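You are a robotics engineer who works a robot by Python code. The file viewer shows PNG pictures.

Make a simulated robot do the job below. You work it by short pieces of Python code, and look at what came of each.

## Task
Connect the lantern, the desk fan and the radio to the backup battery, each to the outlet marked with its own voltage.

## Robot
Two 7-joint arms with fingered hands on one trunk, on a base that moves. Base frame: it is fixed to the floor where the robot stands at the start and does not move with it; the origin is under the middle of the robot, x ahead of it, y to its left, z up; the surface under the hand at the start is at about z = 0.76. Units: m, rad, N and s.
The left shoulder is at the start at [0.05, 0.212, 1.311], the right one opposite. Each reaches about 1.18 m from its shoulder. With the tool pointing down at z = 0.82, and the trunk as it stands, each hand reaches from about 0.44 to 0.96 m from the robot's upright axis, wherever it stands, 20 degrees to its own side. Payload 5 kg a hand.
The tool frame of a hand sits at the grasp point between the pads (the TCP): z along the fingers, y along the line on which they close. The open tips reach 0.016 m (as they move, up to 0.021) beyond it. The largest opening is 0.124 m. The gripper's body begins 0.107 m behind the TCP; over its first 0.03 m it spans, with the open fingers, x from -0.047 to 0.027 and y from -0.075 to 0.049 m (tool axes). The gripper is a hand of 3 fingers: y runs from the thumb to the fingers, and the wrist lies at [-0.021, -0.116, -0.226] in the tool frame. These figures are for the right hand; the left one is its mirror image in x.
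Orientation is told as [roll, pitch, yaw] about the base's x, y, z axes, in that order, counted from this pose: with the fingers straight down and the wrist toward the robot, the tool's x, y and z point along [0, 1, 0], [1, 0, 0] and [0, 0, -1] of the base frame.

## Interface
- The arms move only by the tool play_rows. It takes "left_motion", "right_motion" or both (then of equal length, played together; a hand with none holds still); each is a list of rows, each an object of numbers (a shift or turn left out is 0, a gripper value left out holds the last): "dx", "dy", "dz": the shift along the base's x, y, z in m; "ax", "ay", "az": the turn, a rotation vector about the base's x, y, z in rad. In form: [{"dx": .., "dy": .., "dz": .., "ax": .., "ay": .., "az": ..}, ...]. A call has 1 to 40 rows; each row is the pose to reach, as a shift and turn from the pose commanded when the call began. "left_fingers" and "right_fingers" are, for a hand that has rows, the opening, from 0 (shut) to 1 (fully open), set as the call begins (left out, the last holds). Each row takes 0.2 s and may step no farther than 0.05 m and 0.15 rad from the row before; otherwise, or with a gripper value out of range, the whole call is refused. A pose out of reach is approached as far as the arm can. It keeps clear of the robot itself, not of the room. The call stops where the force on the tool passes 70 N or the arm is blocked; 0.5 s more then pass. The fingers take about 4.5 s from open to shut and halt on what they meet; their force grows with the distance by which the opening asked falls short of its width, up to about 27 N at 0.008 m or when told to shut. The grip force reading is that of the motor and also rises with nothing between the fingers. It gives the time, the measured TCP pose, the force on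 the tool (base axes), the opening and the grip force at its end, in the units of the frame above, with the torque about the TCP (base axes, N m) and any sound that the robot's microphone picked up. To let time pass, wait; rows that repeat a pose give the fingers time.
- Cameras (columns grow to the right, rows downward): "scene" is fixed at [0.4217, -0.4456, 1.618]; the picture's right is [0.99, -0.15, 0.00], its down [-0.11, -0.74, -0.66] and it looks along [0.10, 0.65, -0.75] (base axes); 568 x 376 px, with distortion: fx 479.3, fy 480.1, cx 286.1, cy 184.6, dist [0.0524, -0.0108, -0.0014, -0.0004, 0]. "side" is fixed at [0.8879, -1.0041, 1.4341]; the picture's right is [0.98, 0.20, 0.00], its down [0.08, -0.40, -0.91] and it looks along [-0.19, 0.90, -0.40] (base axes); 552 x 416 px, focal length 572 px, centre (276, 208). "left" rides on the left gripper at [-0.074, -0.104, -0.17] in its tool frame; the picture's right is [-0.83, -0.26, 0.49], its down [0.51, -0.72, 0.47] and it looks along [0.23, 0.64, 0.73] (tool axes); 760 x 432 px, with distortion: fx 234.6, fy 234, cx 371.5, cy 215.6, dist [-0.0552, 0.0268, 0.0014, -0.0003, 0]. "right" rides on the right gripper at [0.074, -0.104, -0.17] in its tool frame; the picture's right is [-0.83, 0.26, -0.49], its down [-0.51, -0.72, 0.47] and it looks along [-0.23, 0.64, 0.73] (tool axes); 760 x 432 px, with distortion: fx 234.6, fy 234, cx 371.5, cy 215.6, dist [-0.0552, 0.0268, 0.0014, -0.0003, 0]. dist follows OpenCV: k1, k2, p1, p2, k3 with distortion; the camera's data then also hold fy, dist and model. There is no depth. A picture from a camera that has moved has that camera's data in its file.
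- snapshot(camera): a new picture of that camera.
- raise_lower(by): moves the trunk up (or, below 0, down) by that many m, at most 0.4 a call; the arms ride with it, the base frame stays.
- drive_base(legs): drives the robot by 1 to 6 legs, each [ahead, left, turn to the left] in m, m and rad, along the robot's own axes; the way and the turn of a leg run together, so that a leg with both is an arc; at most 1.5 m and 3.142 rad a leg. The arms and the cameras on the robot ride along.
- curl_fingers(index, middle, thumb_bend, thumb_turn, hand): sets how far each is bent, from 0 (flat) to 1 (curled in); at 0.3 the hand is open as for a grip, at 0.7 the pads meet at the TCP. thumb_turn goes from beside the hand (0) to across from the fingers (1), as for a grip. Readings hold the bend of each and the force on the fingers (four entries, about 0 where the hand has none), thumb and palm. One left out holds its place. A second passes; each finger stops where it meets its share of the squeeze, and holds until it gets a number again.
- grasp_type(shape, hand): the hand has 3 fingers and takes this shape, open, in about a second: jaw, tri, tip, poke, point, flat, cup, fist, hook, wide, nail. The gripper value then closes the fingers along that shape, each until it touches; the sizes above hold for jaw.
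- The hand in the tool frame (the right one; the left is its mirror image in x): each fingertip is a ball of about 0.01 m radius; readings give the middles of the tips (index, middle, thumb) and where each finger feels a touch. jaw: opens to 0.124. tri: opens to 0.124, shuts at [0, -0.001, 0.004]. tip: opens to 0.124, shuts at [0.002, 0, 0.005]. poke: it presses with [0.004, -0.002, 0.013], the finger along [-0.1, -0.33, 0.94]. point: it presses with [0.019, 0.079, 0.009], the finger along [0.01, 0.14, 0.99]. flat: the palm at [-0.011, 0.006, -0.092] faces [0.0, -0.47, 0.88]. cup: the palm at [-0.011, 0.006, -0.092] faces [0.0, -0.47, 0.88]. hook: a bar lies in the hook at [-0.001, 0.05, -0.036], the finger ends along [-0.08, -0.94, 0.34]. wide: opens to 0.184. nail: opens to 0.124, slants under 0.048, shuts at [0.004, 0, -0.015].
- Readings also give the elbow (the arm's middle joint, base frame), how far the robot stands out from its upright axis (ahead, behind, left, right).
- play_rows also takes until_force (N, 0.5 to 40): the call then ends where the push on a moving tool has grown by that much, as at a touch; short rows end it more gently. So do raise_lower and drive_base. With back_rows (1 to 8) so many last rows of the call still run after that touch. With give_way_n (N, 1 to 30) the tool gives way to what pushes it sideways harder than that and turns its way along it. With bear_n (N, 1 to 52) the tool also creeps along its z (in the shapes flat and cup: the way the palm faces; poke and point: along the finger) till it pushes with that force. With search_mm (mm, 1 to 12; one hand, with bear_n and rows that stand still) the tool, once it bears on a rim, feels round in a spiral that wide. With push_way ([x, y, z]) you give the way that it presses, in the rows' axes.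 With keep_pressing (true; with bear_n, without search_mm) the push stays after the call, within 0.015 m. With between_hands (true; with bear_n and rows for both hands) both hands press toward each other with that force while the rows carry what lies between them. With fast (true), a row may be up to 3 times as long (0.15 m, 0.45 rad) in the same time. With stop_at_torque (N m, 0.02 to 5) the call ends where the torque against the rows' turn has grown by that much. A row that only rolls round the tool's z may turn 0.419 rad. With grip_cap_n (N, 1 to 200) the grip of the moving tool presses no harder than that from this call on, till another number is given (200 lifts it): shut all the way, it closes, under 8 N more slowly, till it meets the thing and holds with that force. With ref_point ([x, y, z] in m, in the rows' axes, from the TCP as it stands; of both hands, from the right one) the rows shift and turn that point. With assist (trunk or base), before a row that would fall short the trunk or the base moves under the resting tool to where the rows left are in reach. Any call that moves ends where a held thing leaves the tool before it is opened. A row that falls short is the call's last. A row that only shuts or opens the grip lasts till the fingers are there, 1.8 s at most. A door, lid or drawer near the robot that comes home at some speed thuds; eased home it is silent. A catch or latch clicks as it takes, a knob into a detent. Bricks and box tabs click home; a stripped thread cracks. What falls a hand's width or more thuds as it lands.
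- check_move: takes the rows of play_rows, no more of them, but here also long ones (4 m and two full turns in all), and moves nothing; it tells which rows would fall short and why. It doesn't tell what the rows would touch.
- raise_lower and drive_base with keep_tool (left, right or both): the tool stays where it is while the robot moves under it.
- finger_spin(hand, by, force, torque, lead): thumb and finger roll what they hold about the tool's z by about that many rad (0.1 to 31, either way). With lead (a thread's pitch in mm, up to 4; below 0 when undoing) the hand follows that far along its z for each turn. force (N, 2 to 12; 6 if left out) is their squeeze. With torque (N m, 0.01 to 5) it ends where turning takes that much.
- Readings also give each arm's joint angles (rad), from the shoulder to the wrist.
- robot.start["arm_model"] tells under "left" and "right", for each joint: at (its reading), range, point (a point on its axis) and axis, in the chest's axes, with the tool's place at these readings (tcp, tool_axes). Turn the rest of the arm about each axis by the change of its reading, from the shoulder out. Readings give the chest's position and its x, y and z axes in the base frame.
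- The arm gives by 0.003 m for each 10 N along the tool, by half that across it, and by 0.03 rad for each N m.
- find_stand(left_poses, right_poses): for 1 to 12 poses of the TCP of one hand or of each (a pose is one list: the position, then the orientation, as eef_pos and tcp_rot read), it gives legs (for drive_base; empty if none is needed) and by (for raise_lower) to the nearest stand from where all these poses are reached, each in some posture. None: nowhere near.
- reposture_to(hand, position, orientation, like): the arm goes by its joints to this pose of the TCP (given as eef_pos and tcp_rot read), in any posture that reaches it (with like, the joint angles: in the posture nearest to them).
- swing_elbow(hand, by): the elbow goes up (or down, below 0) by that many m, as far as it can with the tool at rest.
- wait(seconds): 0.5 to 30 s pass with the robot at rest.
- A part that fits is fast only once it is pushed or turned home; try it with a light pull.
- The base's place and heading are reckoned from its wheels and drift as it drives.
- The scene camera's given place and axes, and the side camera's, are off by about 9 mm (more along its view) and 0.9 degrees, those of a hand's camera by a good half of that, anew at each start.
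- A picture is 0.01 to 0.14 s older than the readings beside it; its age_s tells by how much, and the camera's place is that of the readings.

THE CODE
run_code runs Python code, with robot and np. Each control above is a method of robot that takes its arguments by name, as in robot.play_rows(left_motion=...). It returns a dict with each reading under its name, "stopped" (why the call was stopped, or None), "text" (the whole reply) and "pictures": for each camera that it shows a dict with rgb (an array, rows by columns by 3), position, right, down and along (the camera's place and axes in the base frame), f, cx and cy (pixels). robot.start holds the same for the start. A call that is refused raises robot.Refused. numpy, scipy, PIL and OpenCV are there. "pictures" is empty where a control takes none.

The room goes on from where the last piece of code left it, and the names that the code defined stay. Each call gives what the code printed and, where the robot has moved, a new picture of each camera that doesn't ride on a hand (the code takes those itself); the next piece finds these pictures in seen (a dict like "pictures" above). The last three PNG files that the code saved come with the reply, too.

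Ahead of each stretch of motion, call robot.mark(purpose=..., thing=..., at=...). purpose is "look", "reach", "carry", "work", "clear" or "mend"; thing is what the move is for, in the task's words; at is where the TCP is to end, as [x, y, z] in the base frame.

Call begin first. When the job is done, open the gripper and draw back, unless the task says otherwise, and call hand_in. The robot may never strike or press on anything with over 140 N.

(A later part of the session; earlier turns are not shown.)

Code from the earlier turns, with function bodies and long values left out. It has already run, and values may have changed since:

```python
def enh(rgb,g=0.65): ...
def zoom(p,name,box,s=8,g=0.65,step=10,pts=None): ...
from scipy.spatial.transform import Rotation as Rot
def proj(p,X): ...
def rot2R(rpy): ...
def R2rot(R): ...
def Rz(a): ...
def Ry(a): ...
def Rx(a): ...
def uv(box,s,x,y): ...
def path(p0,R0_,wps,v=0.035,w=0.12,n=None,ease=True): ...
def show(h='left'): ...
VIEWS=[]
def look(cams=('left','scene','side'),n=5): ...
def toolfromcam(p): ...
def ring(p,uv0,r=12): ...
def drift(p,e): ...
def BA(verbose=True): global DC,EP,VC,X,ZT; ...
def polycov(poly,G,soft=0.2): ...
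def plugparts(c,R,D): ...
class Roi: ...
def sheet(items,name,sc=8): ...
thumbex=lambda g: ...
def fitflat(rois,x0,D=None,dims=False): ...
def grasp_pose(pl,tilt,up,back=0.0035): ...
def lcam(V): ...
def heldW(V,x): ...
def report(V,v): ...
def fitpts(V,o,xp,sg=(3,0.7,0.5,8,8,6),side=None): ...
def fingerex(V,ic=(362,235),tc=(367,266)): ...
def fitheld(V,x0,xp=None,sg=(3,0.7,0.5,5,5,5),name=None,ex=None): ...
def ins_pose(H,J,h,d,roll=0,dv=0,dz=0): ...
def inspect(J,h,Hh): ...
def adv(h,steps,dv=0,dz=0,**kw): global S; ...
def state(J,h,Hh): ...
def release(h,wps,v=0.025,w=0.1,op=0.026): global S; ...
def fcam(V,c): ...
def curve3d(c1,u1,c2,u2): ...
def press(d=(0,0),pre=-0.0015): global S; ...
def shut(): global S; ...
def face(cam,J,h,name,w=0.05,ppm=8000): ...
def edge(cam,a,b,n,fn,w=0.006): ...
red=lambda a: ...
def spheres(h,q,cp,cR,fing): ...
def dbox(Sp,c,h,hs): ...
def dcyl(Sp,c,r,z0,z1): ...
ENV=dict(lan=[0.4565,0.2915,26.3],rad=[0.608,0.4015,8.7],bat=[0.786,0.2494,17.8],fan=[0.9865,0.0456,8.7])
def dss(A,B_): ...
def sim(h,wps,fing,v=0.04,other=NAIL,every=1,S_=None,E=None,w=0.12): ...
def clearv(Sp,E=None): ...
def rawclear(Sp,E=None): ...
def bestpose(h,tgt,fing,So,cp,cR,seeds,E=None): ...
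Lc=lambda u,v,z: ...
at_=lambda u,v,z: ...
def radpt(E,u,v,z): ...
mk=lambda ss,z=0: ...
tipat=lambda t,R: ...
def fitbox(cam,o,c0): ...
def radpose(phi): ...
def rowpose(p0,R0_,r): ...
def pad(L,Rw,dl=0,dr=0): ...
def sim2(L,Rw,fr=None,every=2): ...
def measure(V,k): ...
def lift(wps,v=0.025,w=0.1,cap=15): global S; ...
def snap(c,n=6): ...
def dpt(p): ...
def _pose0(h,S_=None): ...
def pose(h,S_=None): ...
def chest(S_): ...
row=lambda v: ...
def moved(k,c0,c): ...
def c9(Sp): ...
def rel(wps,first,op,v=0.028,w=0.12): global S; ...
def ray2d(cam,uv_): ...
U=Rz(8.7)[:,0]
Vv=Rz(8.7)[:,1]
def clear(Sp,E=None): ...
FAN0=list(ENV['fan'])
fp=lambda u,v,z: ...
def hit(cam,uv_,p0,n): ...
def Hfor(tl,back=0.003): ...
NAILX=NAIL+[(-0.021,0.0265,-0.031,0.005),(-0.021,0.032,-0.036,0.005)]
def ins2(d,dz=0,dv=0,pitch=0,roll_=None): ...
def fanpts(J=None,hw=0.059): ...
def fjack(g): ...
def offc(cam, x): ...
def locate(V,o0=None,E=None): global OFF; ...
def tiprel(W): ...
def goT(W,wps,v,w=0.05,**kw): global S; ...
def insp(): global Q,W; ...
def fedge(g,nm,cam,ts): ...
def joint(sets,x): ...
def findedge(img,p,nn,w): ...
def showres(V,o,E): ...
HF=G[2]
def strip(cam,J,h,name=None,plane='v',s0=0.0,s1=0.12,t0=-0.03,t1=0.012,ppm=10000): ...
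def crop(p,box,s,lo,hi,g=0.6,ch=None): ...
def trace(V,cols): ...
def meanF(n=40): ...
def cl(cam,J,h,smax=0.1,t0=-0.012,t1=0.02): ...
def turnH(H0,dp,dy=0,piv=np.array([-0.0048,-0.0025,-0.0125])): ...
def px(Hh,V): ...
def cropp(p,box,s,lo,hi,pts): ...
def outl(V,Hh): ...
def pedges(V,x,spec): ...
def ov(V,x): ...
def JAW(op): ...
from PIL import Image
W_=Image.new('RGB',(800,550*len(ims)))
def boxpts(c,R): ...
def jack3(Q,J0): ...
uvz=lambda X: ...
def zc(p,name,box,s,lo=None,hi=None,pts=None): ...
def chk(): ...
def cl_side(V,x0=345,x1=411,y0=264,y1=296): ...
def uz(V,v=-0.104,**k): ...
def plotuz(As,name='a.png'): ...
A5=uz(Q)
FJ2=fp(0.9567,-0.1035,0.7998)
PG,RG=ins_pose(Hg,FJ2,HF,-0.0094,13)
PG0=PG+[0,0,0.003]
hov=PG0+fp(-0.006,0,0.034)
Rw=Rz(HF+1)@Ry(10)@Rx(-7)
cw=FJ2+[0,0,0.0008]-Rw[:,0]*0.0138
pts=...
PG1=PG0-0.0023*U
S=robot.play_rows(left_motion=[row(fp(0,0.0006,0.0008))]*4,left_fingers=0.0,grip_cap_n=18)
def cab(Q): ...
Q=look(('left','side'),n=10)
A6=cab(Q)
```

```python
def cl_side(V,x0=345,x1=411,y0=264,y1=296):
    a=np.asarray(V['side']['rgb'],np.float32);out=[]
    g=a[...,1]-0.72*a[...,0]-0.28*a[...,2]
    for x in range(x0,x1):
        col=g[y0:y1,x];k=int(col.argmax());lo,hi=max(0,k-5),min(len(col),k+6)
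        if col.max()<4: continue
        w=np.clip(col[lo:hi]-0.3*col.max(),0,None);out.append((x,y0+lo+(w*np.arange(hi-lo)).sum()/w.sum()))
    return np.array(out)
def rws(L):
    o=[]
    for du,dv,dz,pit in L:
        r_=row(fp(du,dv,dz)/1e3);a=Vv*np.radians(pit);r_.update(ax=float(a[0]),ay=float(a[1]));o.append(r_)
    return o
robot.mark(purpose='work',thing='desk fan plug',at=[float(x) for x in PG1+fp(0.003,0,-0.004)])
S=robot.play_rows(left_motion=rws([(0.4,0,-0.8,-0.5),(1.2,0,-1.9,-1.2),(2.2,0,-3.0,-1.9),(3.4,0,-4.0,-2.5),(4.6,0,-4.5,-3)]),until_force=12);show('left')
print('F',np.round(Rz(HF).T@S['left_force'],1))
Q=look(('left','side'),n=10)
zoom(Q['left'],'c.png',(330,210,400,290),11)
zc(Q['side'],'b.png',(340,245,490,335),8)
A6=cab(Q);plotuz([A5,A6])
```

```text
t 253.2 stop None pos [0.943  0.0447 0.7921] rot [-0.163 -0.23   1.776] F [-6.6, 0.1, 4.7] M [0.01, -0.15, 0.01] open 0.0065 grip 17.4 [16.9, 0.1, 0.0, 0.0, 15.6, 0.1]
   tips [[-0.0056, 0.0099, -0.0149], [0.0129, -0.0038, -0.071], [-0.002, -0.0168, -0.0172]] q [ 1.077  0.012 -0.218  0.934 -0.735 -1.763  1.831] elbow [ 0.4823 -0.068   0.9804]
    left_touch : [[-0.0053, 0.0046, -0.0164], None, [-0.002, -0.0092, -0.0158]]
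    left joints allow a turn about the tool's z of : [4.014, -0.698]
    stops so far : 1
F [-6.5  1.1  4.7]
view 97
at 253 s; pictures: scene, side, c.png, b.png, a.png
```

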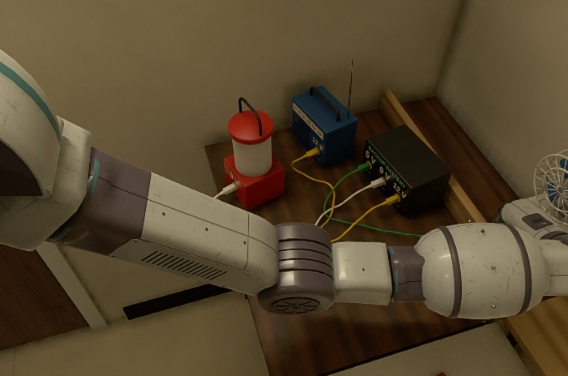

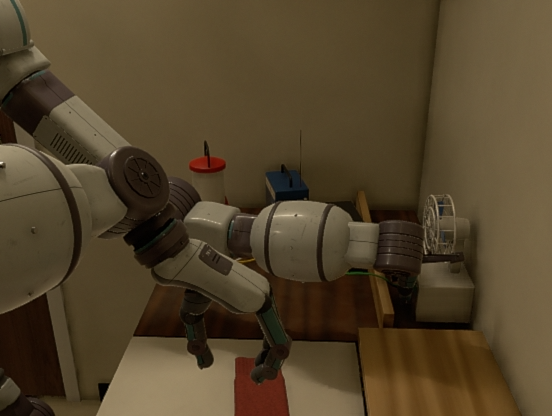

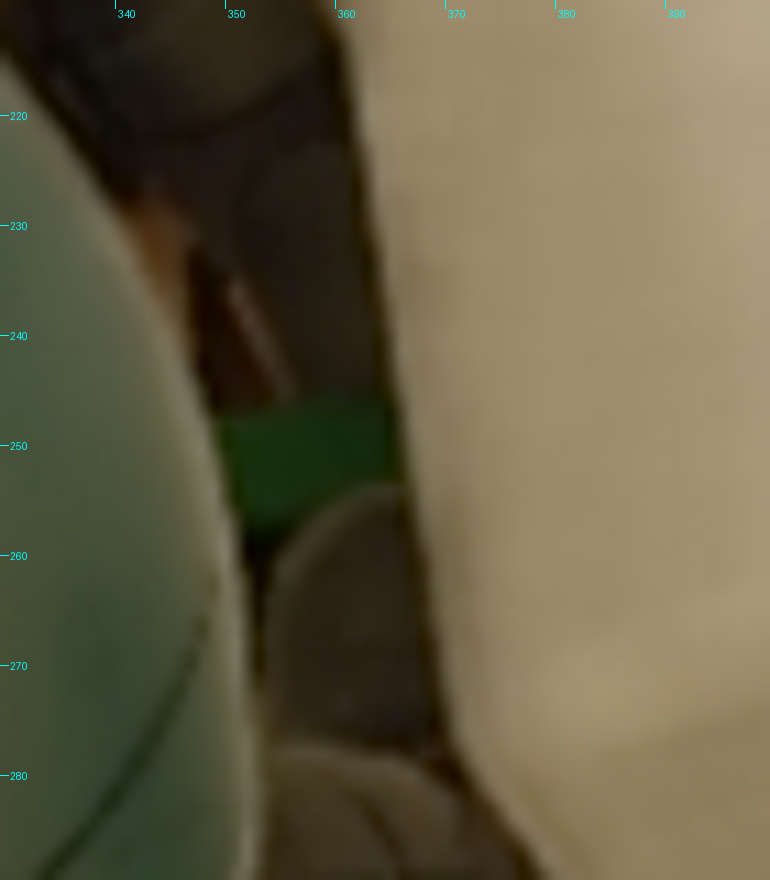

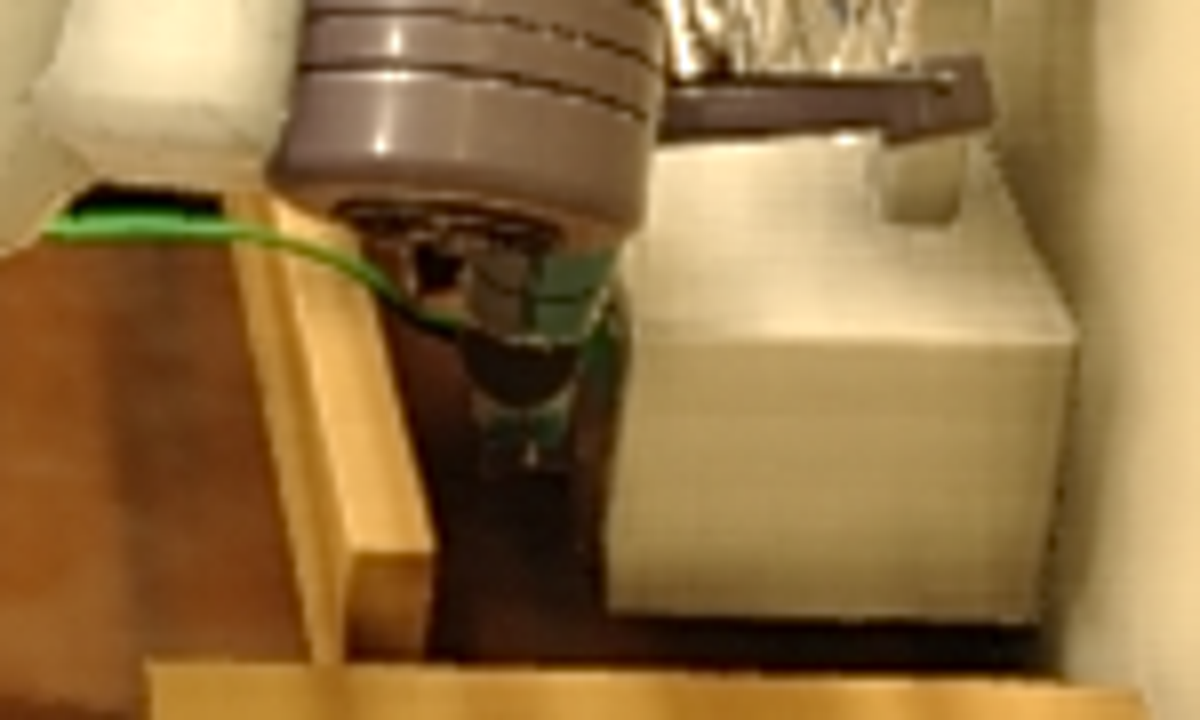

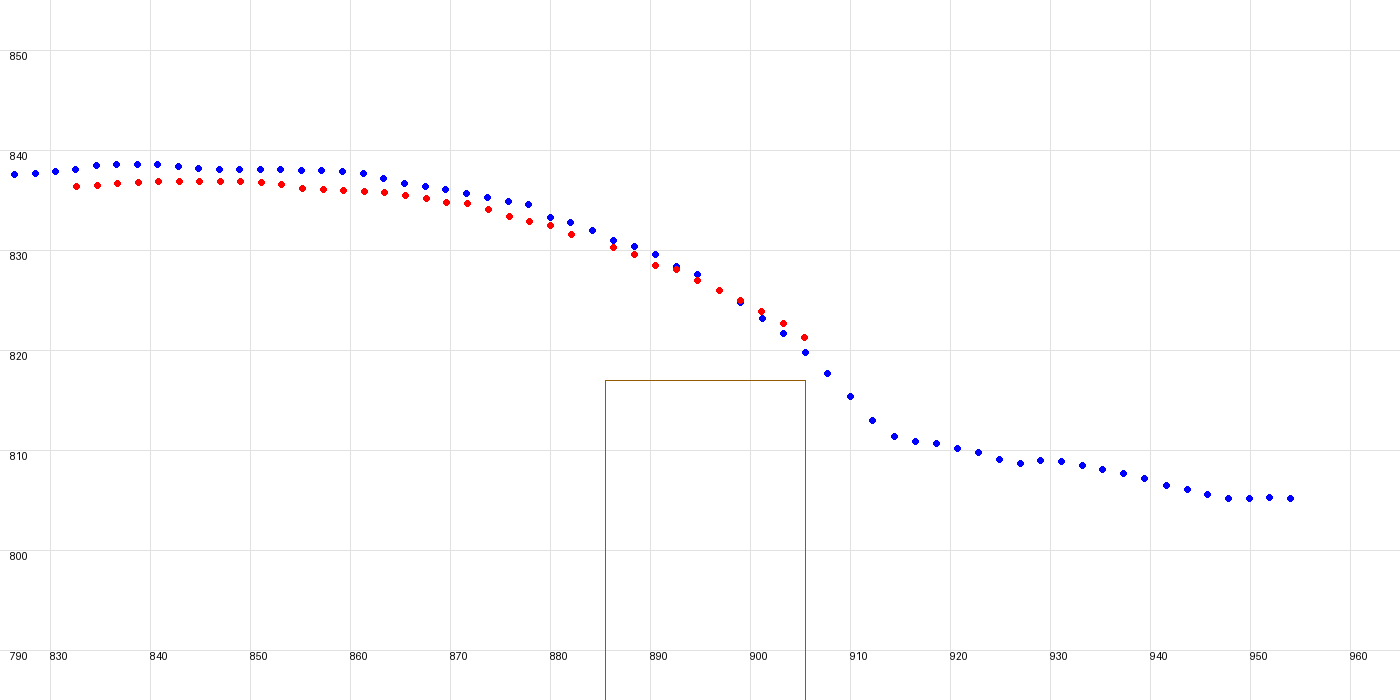

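```python
S=robot.play_rows(left_motion=rws([(0.8,0,-0.6,-1),(1.8,0,-1.3,-2.2),(2.8,0,-2.0,-3.4),(3.8,0,-2.6,-4.4),(4.4,0,-3.0,-5)]),until_force=9);show('left')
print('F',np.round(Rz(HF).T@S['left_force'],1))
Q=look(('left','side'),n=14)
zoom(Q['left'],'c.png',(330,210,400,290),11)
zc(Q['side'],'b.png',(360,260,430,305),16)
A7=uz(Q,x0=352,x1=397,y0=266,y1=292);A6=uz(VIEWS[97],x0=352,x1=397,y0=266,y1=292);plotuz([A5,A6,A7])
```

```text
t 254.3 stop None pos [0.9437 0.0447 0.791 ] rot [-0.251 -0.223  1.793] F [-10.8, -1.2, 6.3] M [-0.04, -0.19, -0.05] open 0.0068 grip 17.6 [17.3, 0.1, 0.1, 0.0, 16.1, 0.0]
   tips [[-0.0056, 0.0099, -0.0149], [0.0129, -0.0038, -0.071], [-0.0015, -0.0177, -0.0177]] q [ 1.042  0.028 -0.244  0.991 -0.73  -1.735  1.894] elbow [ 0.4684 -0.0621  0.9667]
    left_touch : [[-0.0061, 0.0034, -0.0165], None, [-0.0016, -0.0087, -0.0163]]
    left joints allow a turn about the tool's z of : [4.363, -1.047]
    stops so far : 1
F [-10.9   0.5   6.3]
view 98
at 254 s; pictures: scene, side, c.png, b.png, a.png
```

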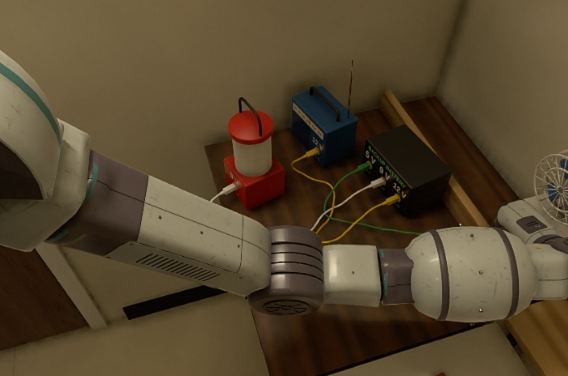

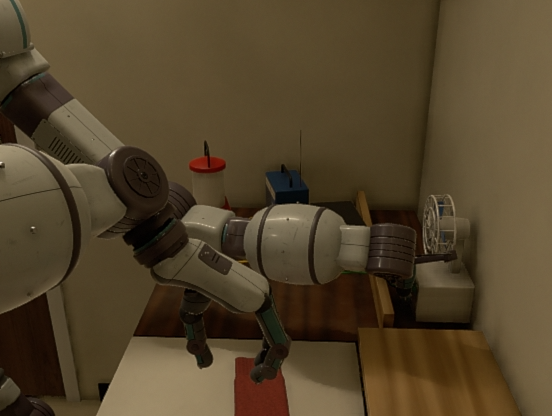

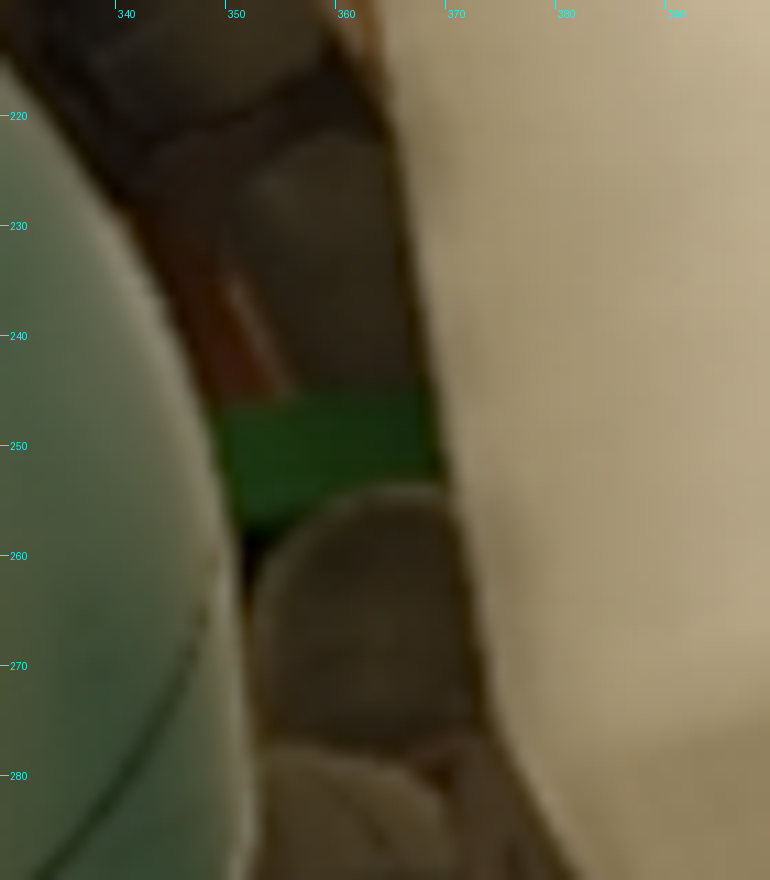

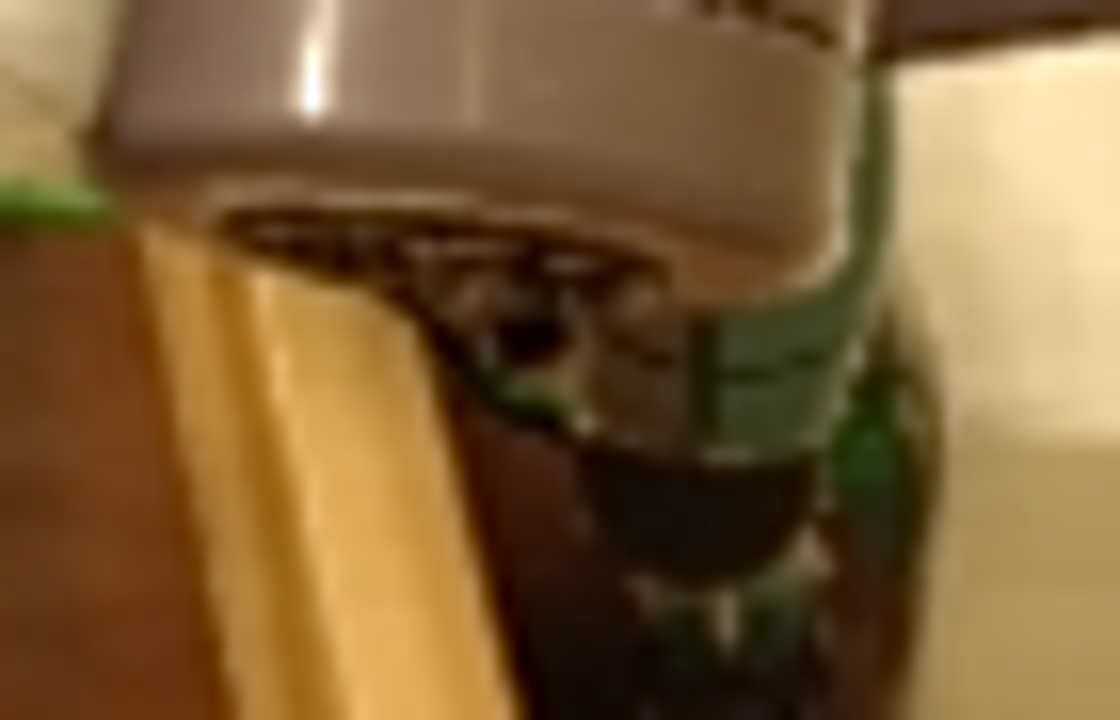

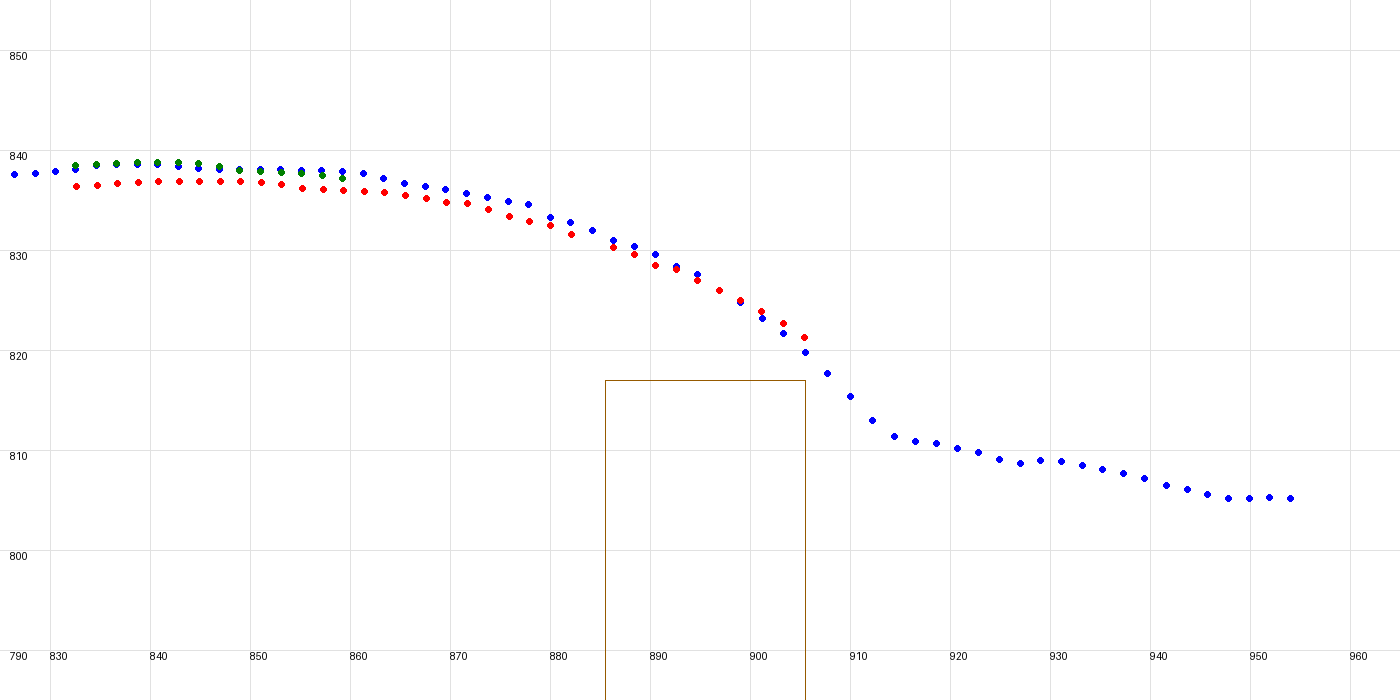

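```python
S=robot.play_rows(left_motion=rws([(-1.5,0,-0.2,0),(-3.5,0,-0.5,0),(-5.5,0,-0.9,0),(-7,0,-1.2,0),(-7.8,0,-1.4,0)]));show('left')
print('F',np.round(Rz(HF).T@S['left_force'],1))
Q=look(('left','side'),n=14)
zoom(Q['left'],'c.png',(330,210,400,290),11)
zc(Q['side'],'b.png',(360,260,430,305),16)
A8=uz(Q,x0=352,x1=397,y0=266,y1=292);plotuz([A5,A6,A7,A8])
```

```text
t 255.8 stop None pos [0.9429 0.045  0.7882] rot [-0.257 -0.22   1.796] F [4.5, 1.7, 5.9] M [-0.05, 0.04, 0.04] open 0.0069 grip 17.9 [17.7, 0.0, 0.1, 0.0, 15.9, 0.0]
   tips [[-0.0056, 0.0099, -0.0149], [0.0129, -0.0038, -0.071], [-0.002, -0.0169, -0.0167]] q [ 1.03   0.03  -0.243  1.011 -0.731 -1.738  1.894] elbow [ 0.462  -0.0609  0.9602]
    left_touch : [[-0.0055, 0.0044, -0.0163], None, [-0.0044, -0.0087, -0.0163]]
    left joints allow a turn about the tool's z of : [4.538, -1.222]
    stops so far : 1
F [4.7 1.  5.9]
view 99
Traceback (most recent call last):
  File "code184", line 6, in <module>
    A8=uz(Q,x0=352,x1=397,y0=266,y1=292);plotuz([A5,A6,A7,A8])
  File "code168", line 10, in uz
    c=cl_side(V,**k);cam=fcam(V,'side');P=np.array([hit(cam,q-[1.3,0.5],fp(0,v,0),Vv) for q in c]);return np.c_[P@U,P[:,2]]*1e3
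                                                                                                                ~^~
ValueError: matmul: Input operand 1 has a mismatch in its core dimension 0, with gufunc signature (n?,k),(k,m?)->(n?,m?) (size 3 is different from 0)
at 256 s; pictures: scene, side, c.png, b.png
```

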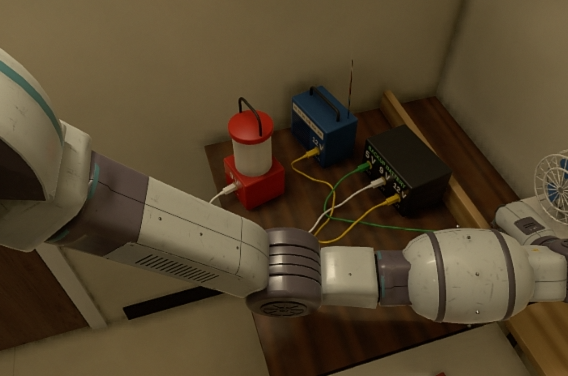

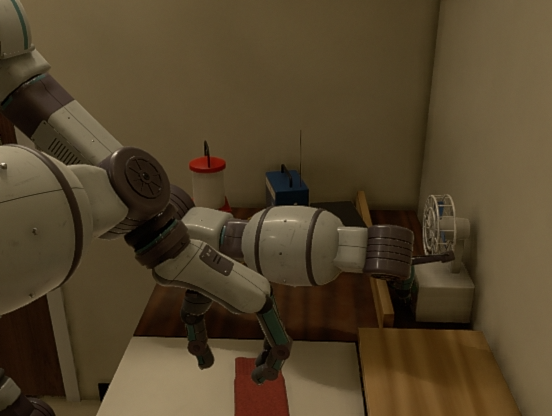

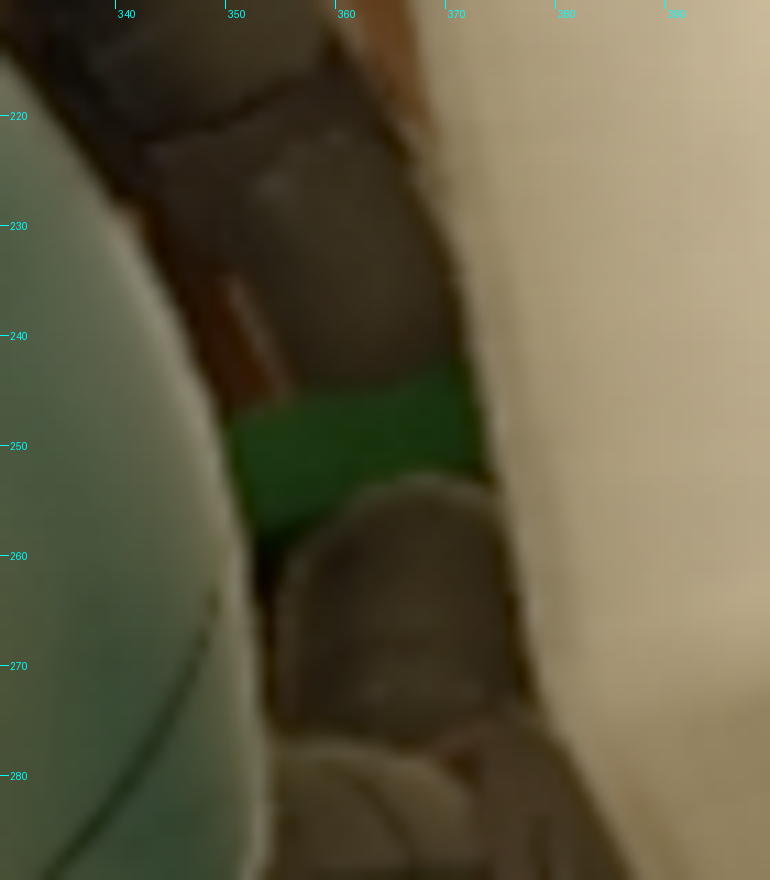

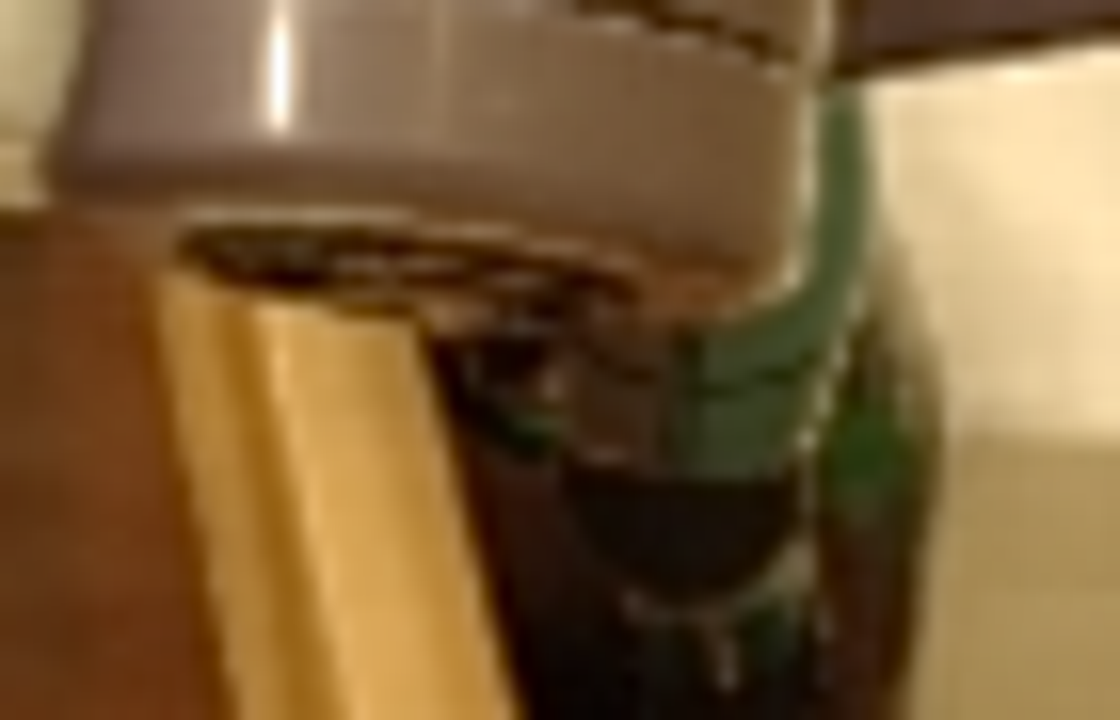

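```python
S=robot.play_rows(left_motion=rws([(0.2,0,-1.0,0),(0.6,0,-2.0,0),(1.2,0,-2.6,0)]),until_force=4);show('left')
print('F',np.round(Rz(HF).T@S['left_force'],1))
Q=look(('left','side'),n=10)
zc(Q['side'],'b.png',(360,260,430,305),16)
pl,Rl=toolfromcam(Q['left'])
Rf=Rot.from_rotvec(Vv*np.radians(3)).as_matrix()@Rl
RLe=rot2R(np.radians([-12,-4,75]))
wl3=[(pl+fp(-0.006,0,0.04),Rf),(pl+fp(-0.04,0,0.095),Rf),(pl+fp(-0.15,0.01,0.17),rot2R(np.radians([-12,-8,90]))),(np.array([0.66,0.0,1.03]),RLe)]
sim('left',wl3,NAILX,other=JAW(0.05),v=0.03)
```

```text
t 257.0 stop stopped in row 3 (left hand): the force on the tool changed by as much as was asked; the commanded pose now lies on the row's line, as far along as the tool got pos [0.9427 0.0449 0.7884] rot [-0.26  -0.22   1.797] F [0.6, 0.6, 2.5] M [-0.05, 0.02, 0.01] open 0.0061 grip 18.2 [17.2, 0.0, 0.0, 0.0, 16.0, 0.0]
   tips [[-0.0056, 0.0099, -0.0149], [0.0129, -0.0038, -0.071], [-0.002, -0.0169, -0.0167]] q [ 1.03   0.03  -0.241  1.011 -0.733 -1.735  1.897] elbow [ 0.462  -0.0609  0.9602]
    left_touch : [[-0.0053, 0.004, -0.016], None, [-0.0029, -0.0091, -0.0155]]
    left joints allow a turn about the tool's z of : [4.538, -1.222]
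    stops so far : 1
    stopped in row 3 (left hand) : the force on the tool changed by as much as was asked; the commanded pose now lies on the row's line, as far along as the tool got
F [0.7 0.5 2.5]
view 100
0 [0.943 0.046 0.801] [ 1.04  0.03 -0.24  1.02 -0.73 -1.76  1.86] e 0.000 elb [ 0.47 -0.06  0.96] {'fan': (0.0072, 15), 'cage': (0.0305, 11), 'tab': (0.041, 15), 'rail': (0.0097, 25)} arm (0.25, (28, 19))
1 [0.94  0.046 0.824] [ 1.05  0.01 -0.2   1.06 -0.77 -1.79  1.79] e 0.000 elb [ 0.47 -0.07  0.97] {'fan': (0.0103, 15), 'cage': (0.0311, 11), 'rail': (0.0257, 15)} arm (0.245, (28, 11))
2 [0.93  0.044 0.851] [ 1.03 -0.03 -0.12  1.14 -0.87 -1.81  1.7 ] e 0.000 elb [ 0.46 -0.08  0.96] {'fan': (0.0252, 15), 'cage': (0.0403, 20), 'rail': (0.0393, 15)} arm (0.229, (29, 2))
3 [0.912 0.041 0.876] [ 0.99 -0.09 -0.03  1.25 -0.99 -1.81  1.6 ] e 0.000 elb [ 0.45 -0.11  0.95] {} arm (0.207, (29, 2))
4 [0.893 0.039 0.896] [ 0.96 -0.16  0.04  1.36 -1.08 -1.79  1.5 ] e 0.000 elb [ 0.44 -0.14  0.94] {} arm (0.186, (29, 2))
5 [0.87  0.038 0.914] [ 0.92 -0.18  0.06  1.48 -1.1  -1.79  1.4 ] e 0.000 elb [ 0.42 -0.15  0.93] {} arm (0.176, (29, 2))
6 [0.844 0.037 0.93 ] [ 0.87 -0.18  0.05  1.62 -1.07 -1.79  1.3 ] e 0.000 elb [ 0.4  -0.15  0.92] {} arm (0.169, (28, 2))
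7 [0.818 0.035 0.945] [ 0.82 -0.19  0.05  1.75 -1.04 -1.8   1.19] e 0.000 elb [ 0.38 -0.15  0.91] {} arm (0.164, (28, 2))
8 [0.792 0.033 0.96 ] [ 0.78 -0.2   0.05  1.86 -1.02 -1.81  1.1 ] e 0.000 elb [ 0.37 -0.16  0.9 ] {} arm (0.161, (28, 2))
9 [0.767 0.03  0.975] [ 0.75 -0.21  0.05  1.96 -1.   -1.82  1.01] e 0.000 elb [ 0.35 -0.16  0.89] {} arm (0.158, (28, 2))
10 [0.742 0.025 0.989] [ 0.72 -0.22  0.05  2.05 -0.99 -1.84  0.93] e 0.000 elb [ 0.34 -0.17  0.89] {} arm (0.157, (28, 2))
11 [0.717 0.018 1.002] [ 0.7  -0.24  0.05  2.14 -0.98 -1.86  0.84] e 0.000 elb [ 0.33 -0.18  0.89] {} arm (0.158, (28, 2))
12 [0.691 0.01  1.015] [ 0.68 -0.26  0.04  2.23 -0.97 -1.88  0.76] e 0.000 elb [ 0.32 -0.19  0.88] {} arm (0.16, (28, 2))
13 [0.67  0.004 1.025] [ 0.66 -0.27  0.03  2.29 -0.97 -1.89  0.69] e 0.000 elb [ 0.32 -0.2   0.88] {} arm (0.162, (28, 2))
14 [0.66 0.   1.03] [ 0.65 -0.28  0.03  2.32 -0.97 -1.9   0.66] e 0.000 elb [ 0.31 -0.2   0.88] {} arm (0.164, (28, 2))
15 every row is in reach
at 257 s; pictures: scene, side, b.png
```

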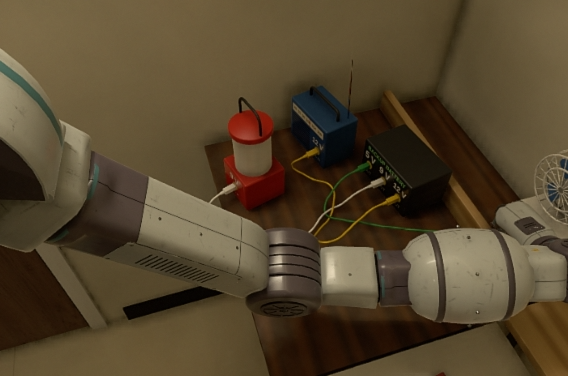

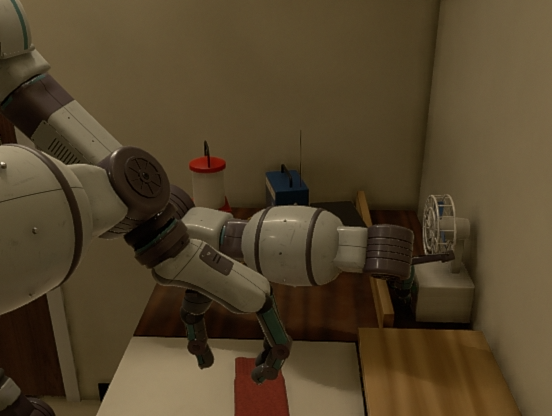

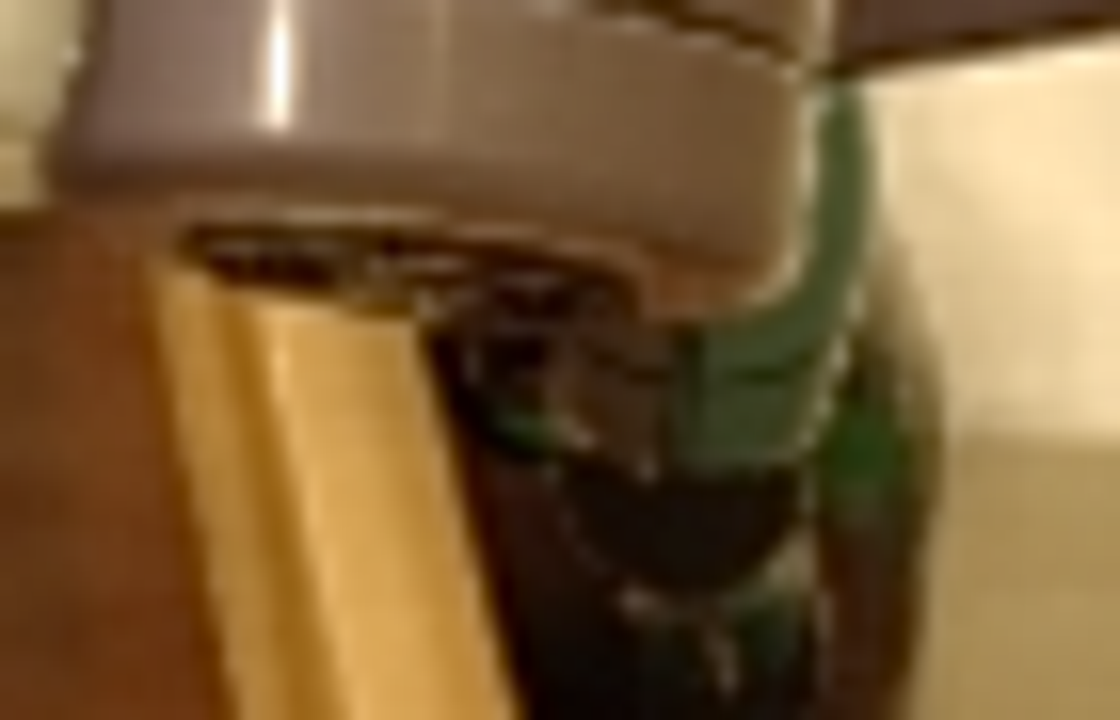

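```python
robot.mark(purpose='clear',thing='desk fan plug',at=[0.66,0.0,1.03])
p1=fp(0,0,0.003)
rows=[{},{},row(p1*0.3),row(p1)]+[dict(r,dz=r['dz']+0.003) for r in path(pl+p1,Rl,wl3,0.028,0.1)]
S=robot.play_rows(left_motion=rows,left_fingers=0.021/0.124);show('left')
Q=look(('left','side','scene'),n=16)
zc(Q['side'],'b.png',(350,245,490,335),9)
zc(Q['scene'],'c.png',(450,196,560,286),10)
A9=uz(Q);plotuz([A5,A9])
```

```text
t 262.4 stop None pos [ 0.66   -0.004   1.0286] rot [-0.201 -0.07   1.303] F [-0.6, 0.3, 0.7] M [0.01, 0.01, 0.01] open 0.0219 grip 0.2 [0.0, 0.0, 0.0, 0.0, 0.0, 0.1]
   tips [[-0.0044, 0.0212, -0.0138], [0.0125, -0.0036, -0.0565], [-0.003, -0.0206, -0.0163]] q [ 0.653 -0.159 -0.044  2.321 -0.899 -2.012  0.744] elbow [ 0.3124 -0.1457  0.8692]
    left joints allow a turn about the tool's z of : [5.585, -0.524]
    stops so far : 1
view 101
at 262 s; pictures: scene, side, b.png, c.png, a.png
```

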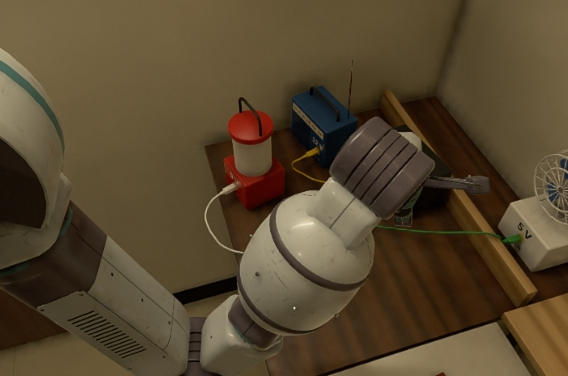

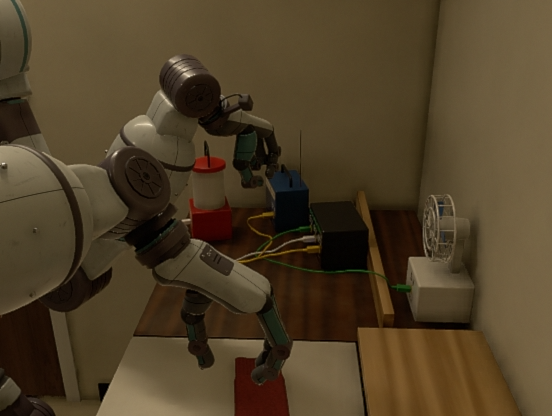

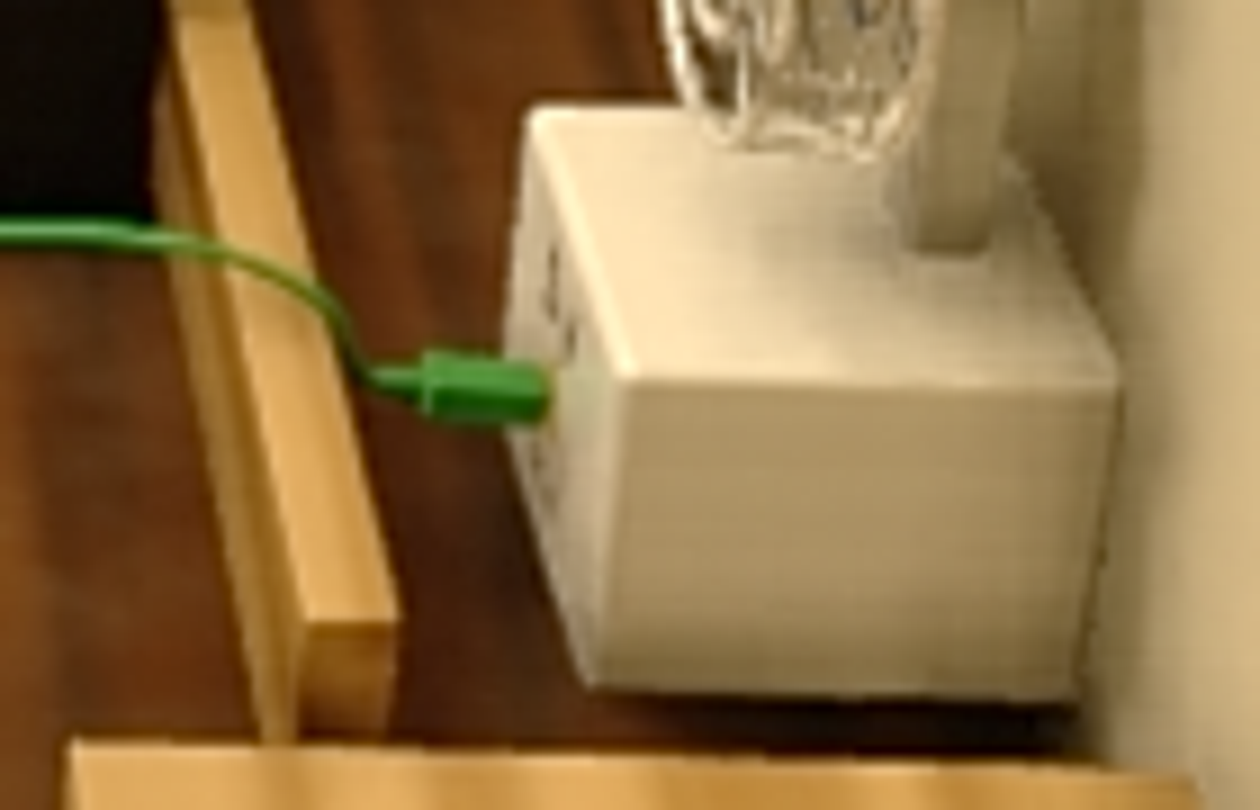

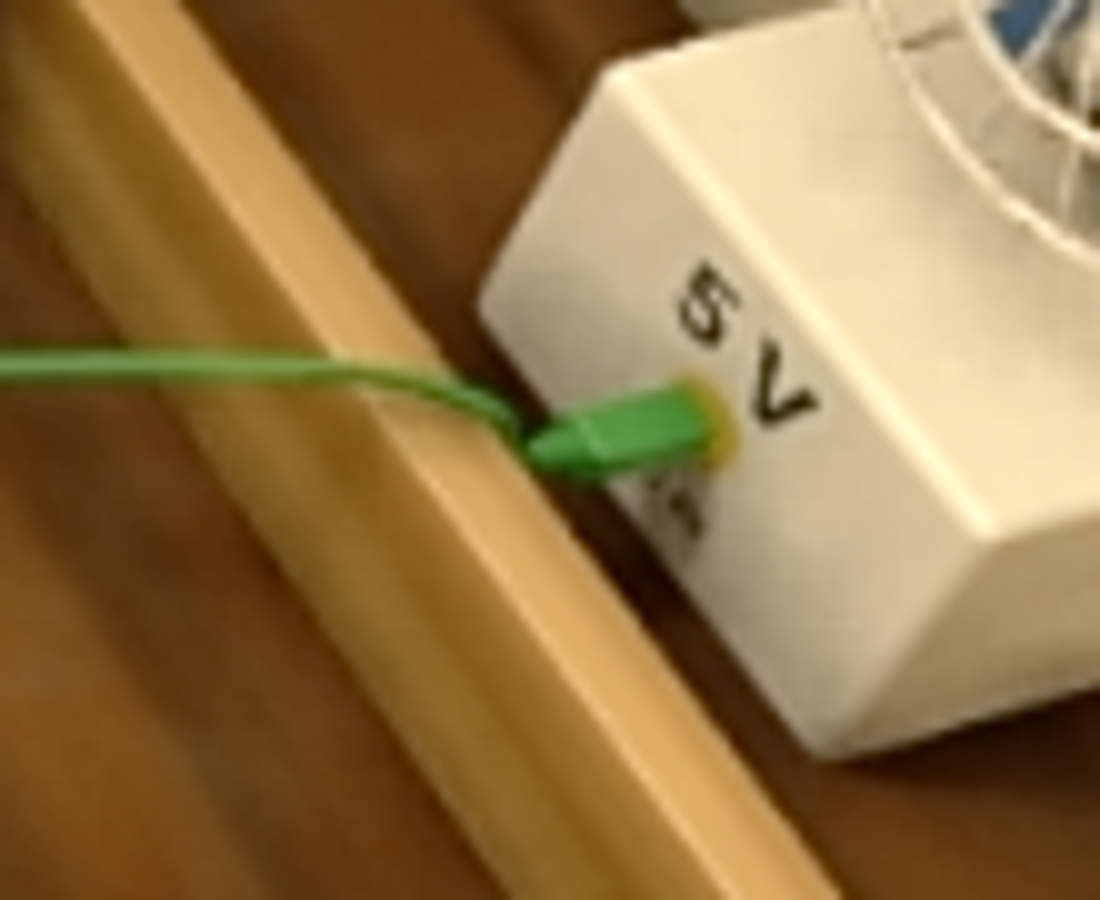

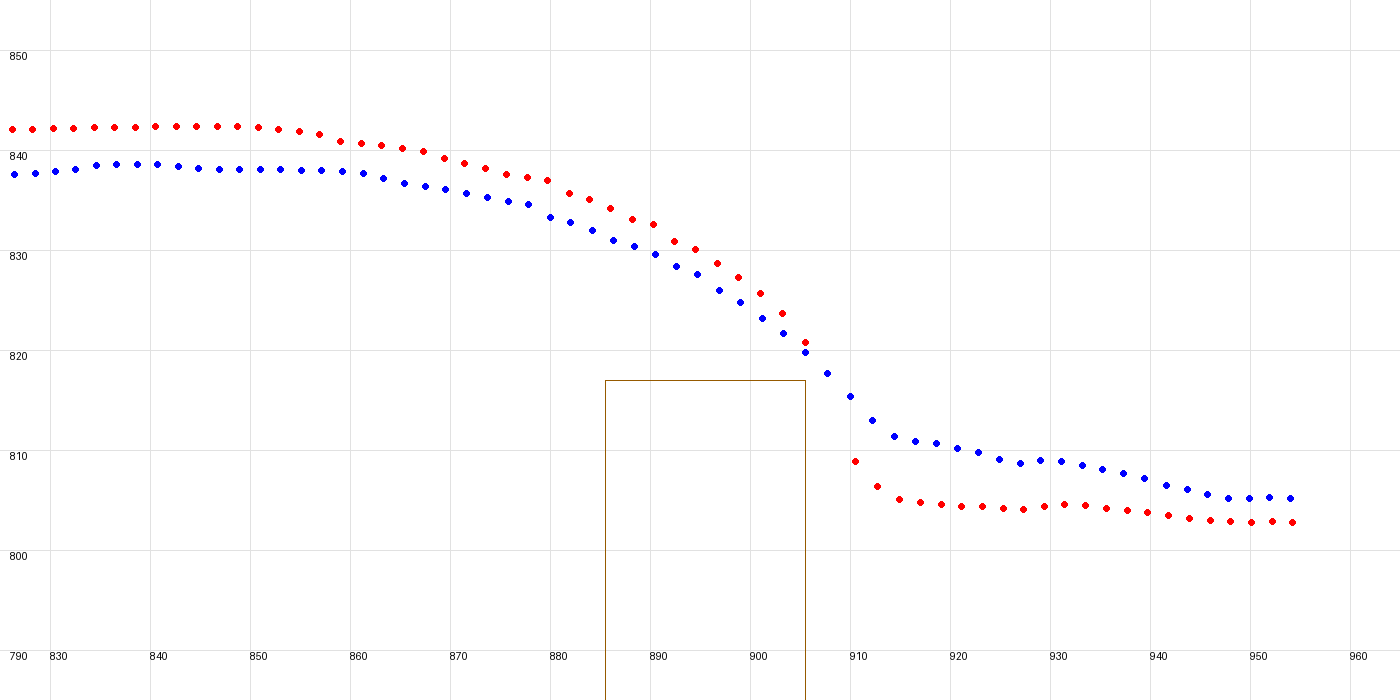

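```python
zoom(VIEWS[100]['scene'],'a.png',(195,80,465,255),5)
Image.fromarray(enh(Q['left']['rgb'],0.65).astype(np.uint8)).resize((1520,864),Image.BICUBIC).save('b.png')
a0=Image.fromarray(enh(np.asarray(robot.start['pictures']['side']['rgb'],np.float32),0.65).astype(np.uint8)).crop((150,120,500,416)).resize((875,740),Image.BICUBIC)
a1=Image.fromarray(enh(Q['side']['rgb'],0.65).astype(np.uint8)).crop((150,120,500,416)).resize((875,740),Image.BICUBIC)
W_=Image.new('RGB',(1750,740));W_.paste(a0,(0,0));W_.paste(a1,(875,0));W_.save('c.png')
print('fan moved',np.hypot(ENV['fan'][0]-FAN0[0],ENV['fan'][1]-FAN0[1]))
```

```text
Traceback (most recent call last):
  File "code187", line 1, in <module>
    zoom(VIEWS[100]['scene'],'a.png',(195,80,465,255),5)
         ~~~~~~~~~~^^^^^^^^^
KeyError: 'scene'
at 262 s; pictures: none, as the robot has not moved
```

```python
zoom(VIEWS[94]['scene'],'a.png',(195,80,465,255),5)
Image.fromarray(enh(Q['left']['rgb'],0.65).astype(np.uint8)).resize((1520,864),Image.BICUBIC).save('b.png')
a0=Image.fromarray(enh(np.asarray(robot.start['pictures']['side']['rgb'],np.float32),0.65).astype(np.uint8)).crop((150,120,500,416)).resize((875,740),Image.BICUBIC)
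a1=Image.fromarray(enh(Q['side']['rgb'],0.65).astype(np.uint8)).crop((150,120,500,416)).resize((875,740),Image.BICUBIC)
W_=Image.new('RGB',(1750,740));W_.paste(a0,(0,0));W_.paste(a1,(875,0));W_.save('c.png')
print('fan moved',np.hypot(ENV['fan'][0]-FAN0[0],ENV['fan'][1]-FAN0[1]))
```

```text
fan moved 0.030432214298811558
at 262 s; pictures: a.png, b.png, c.png
```

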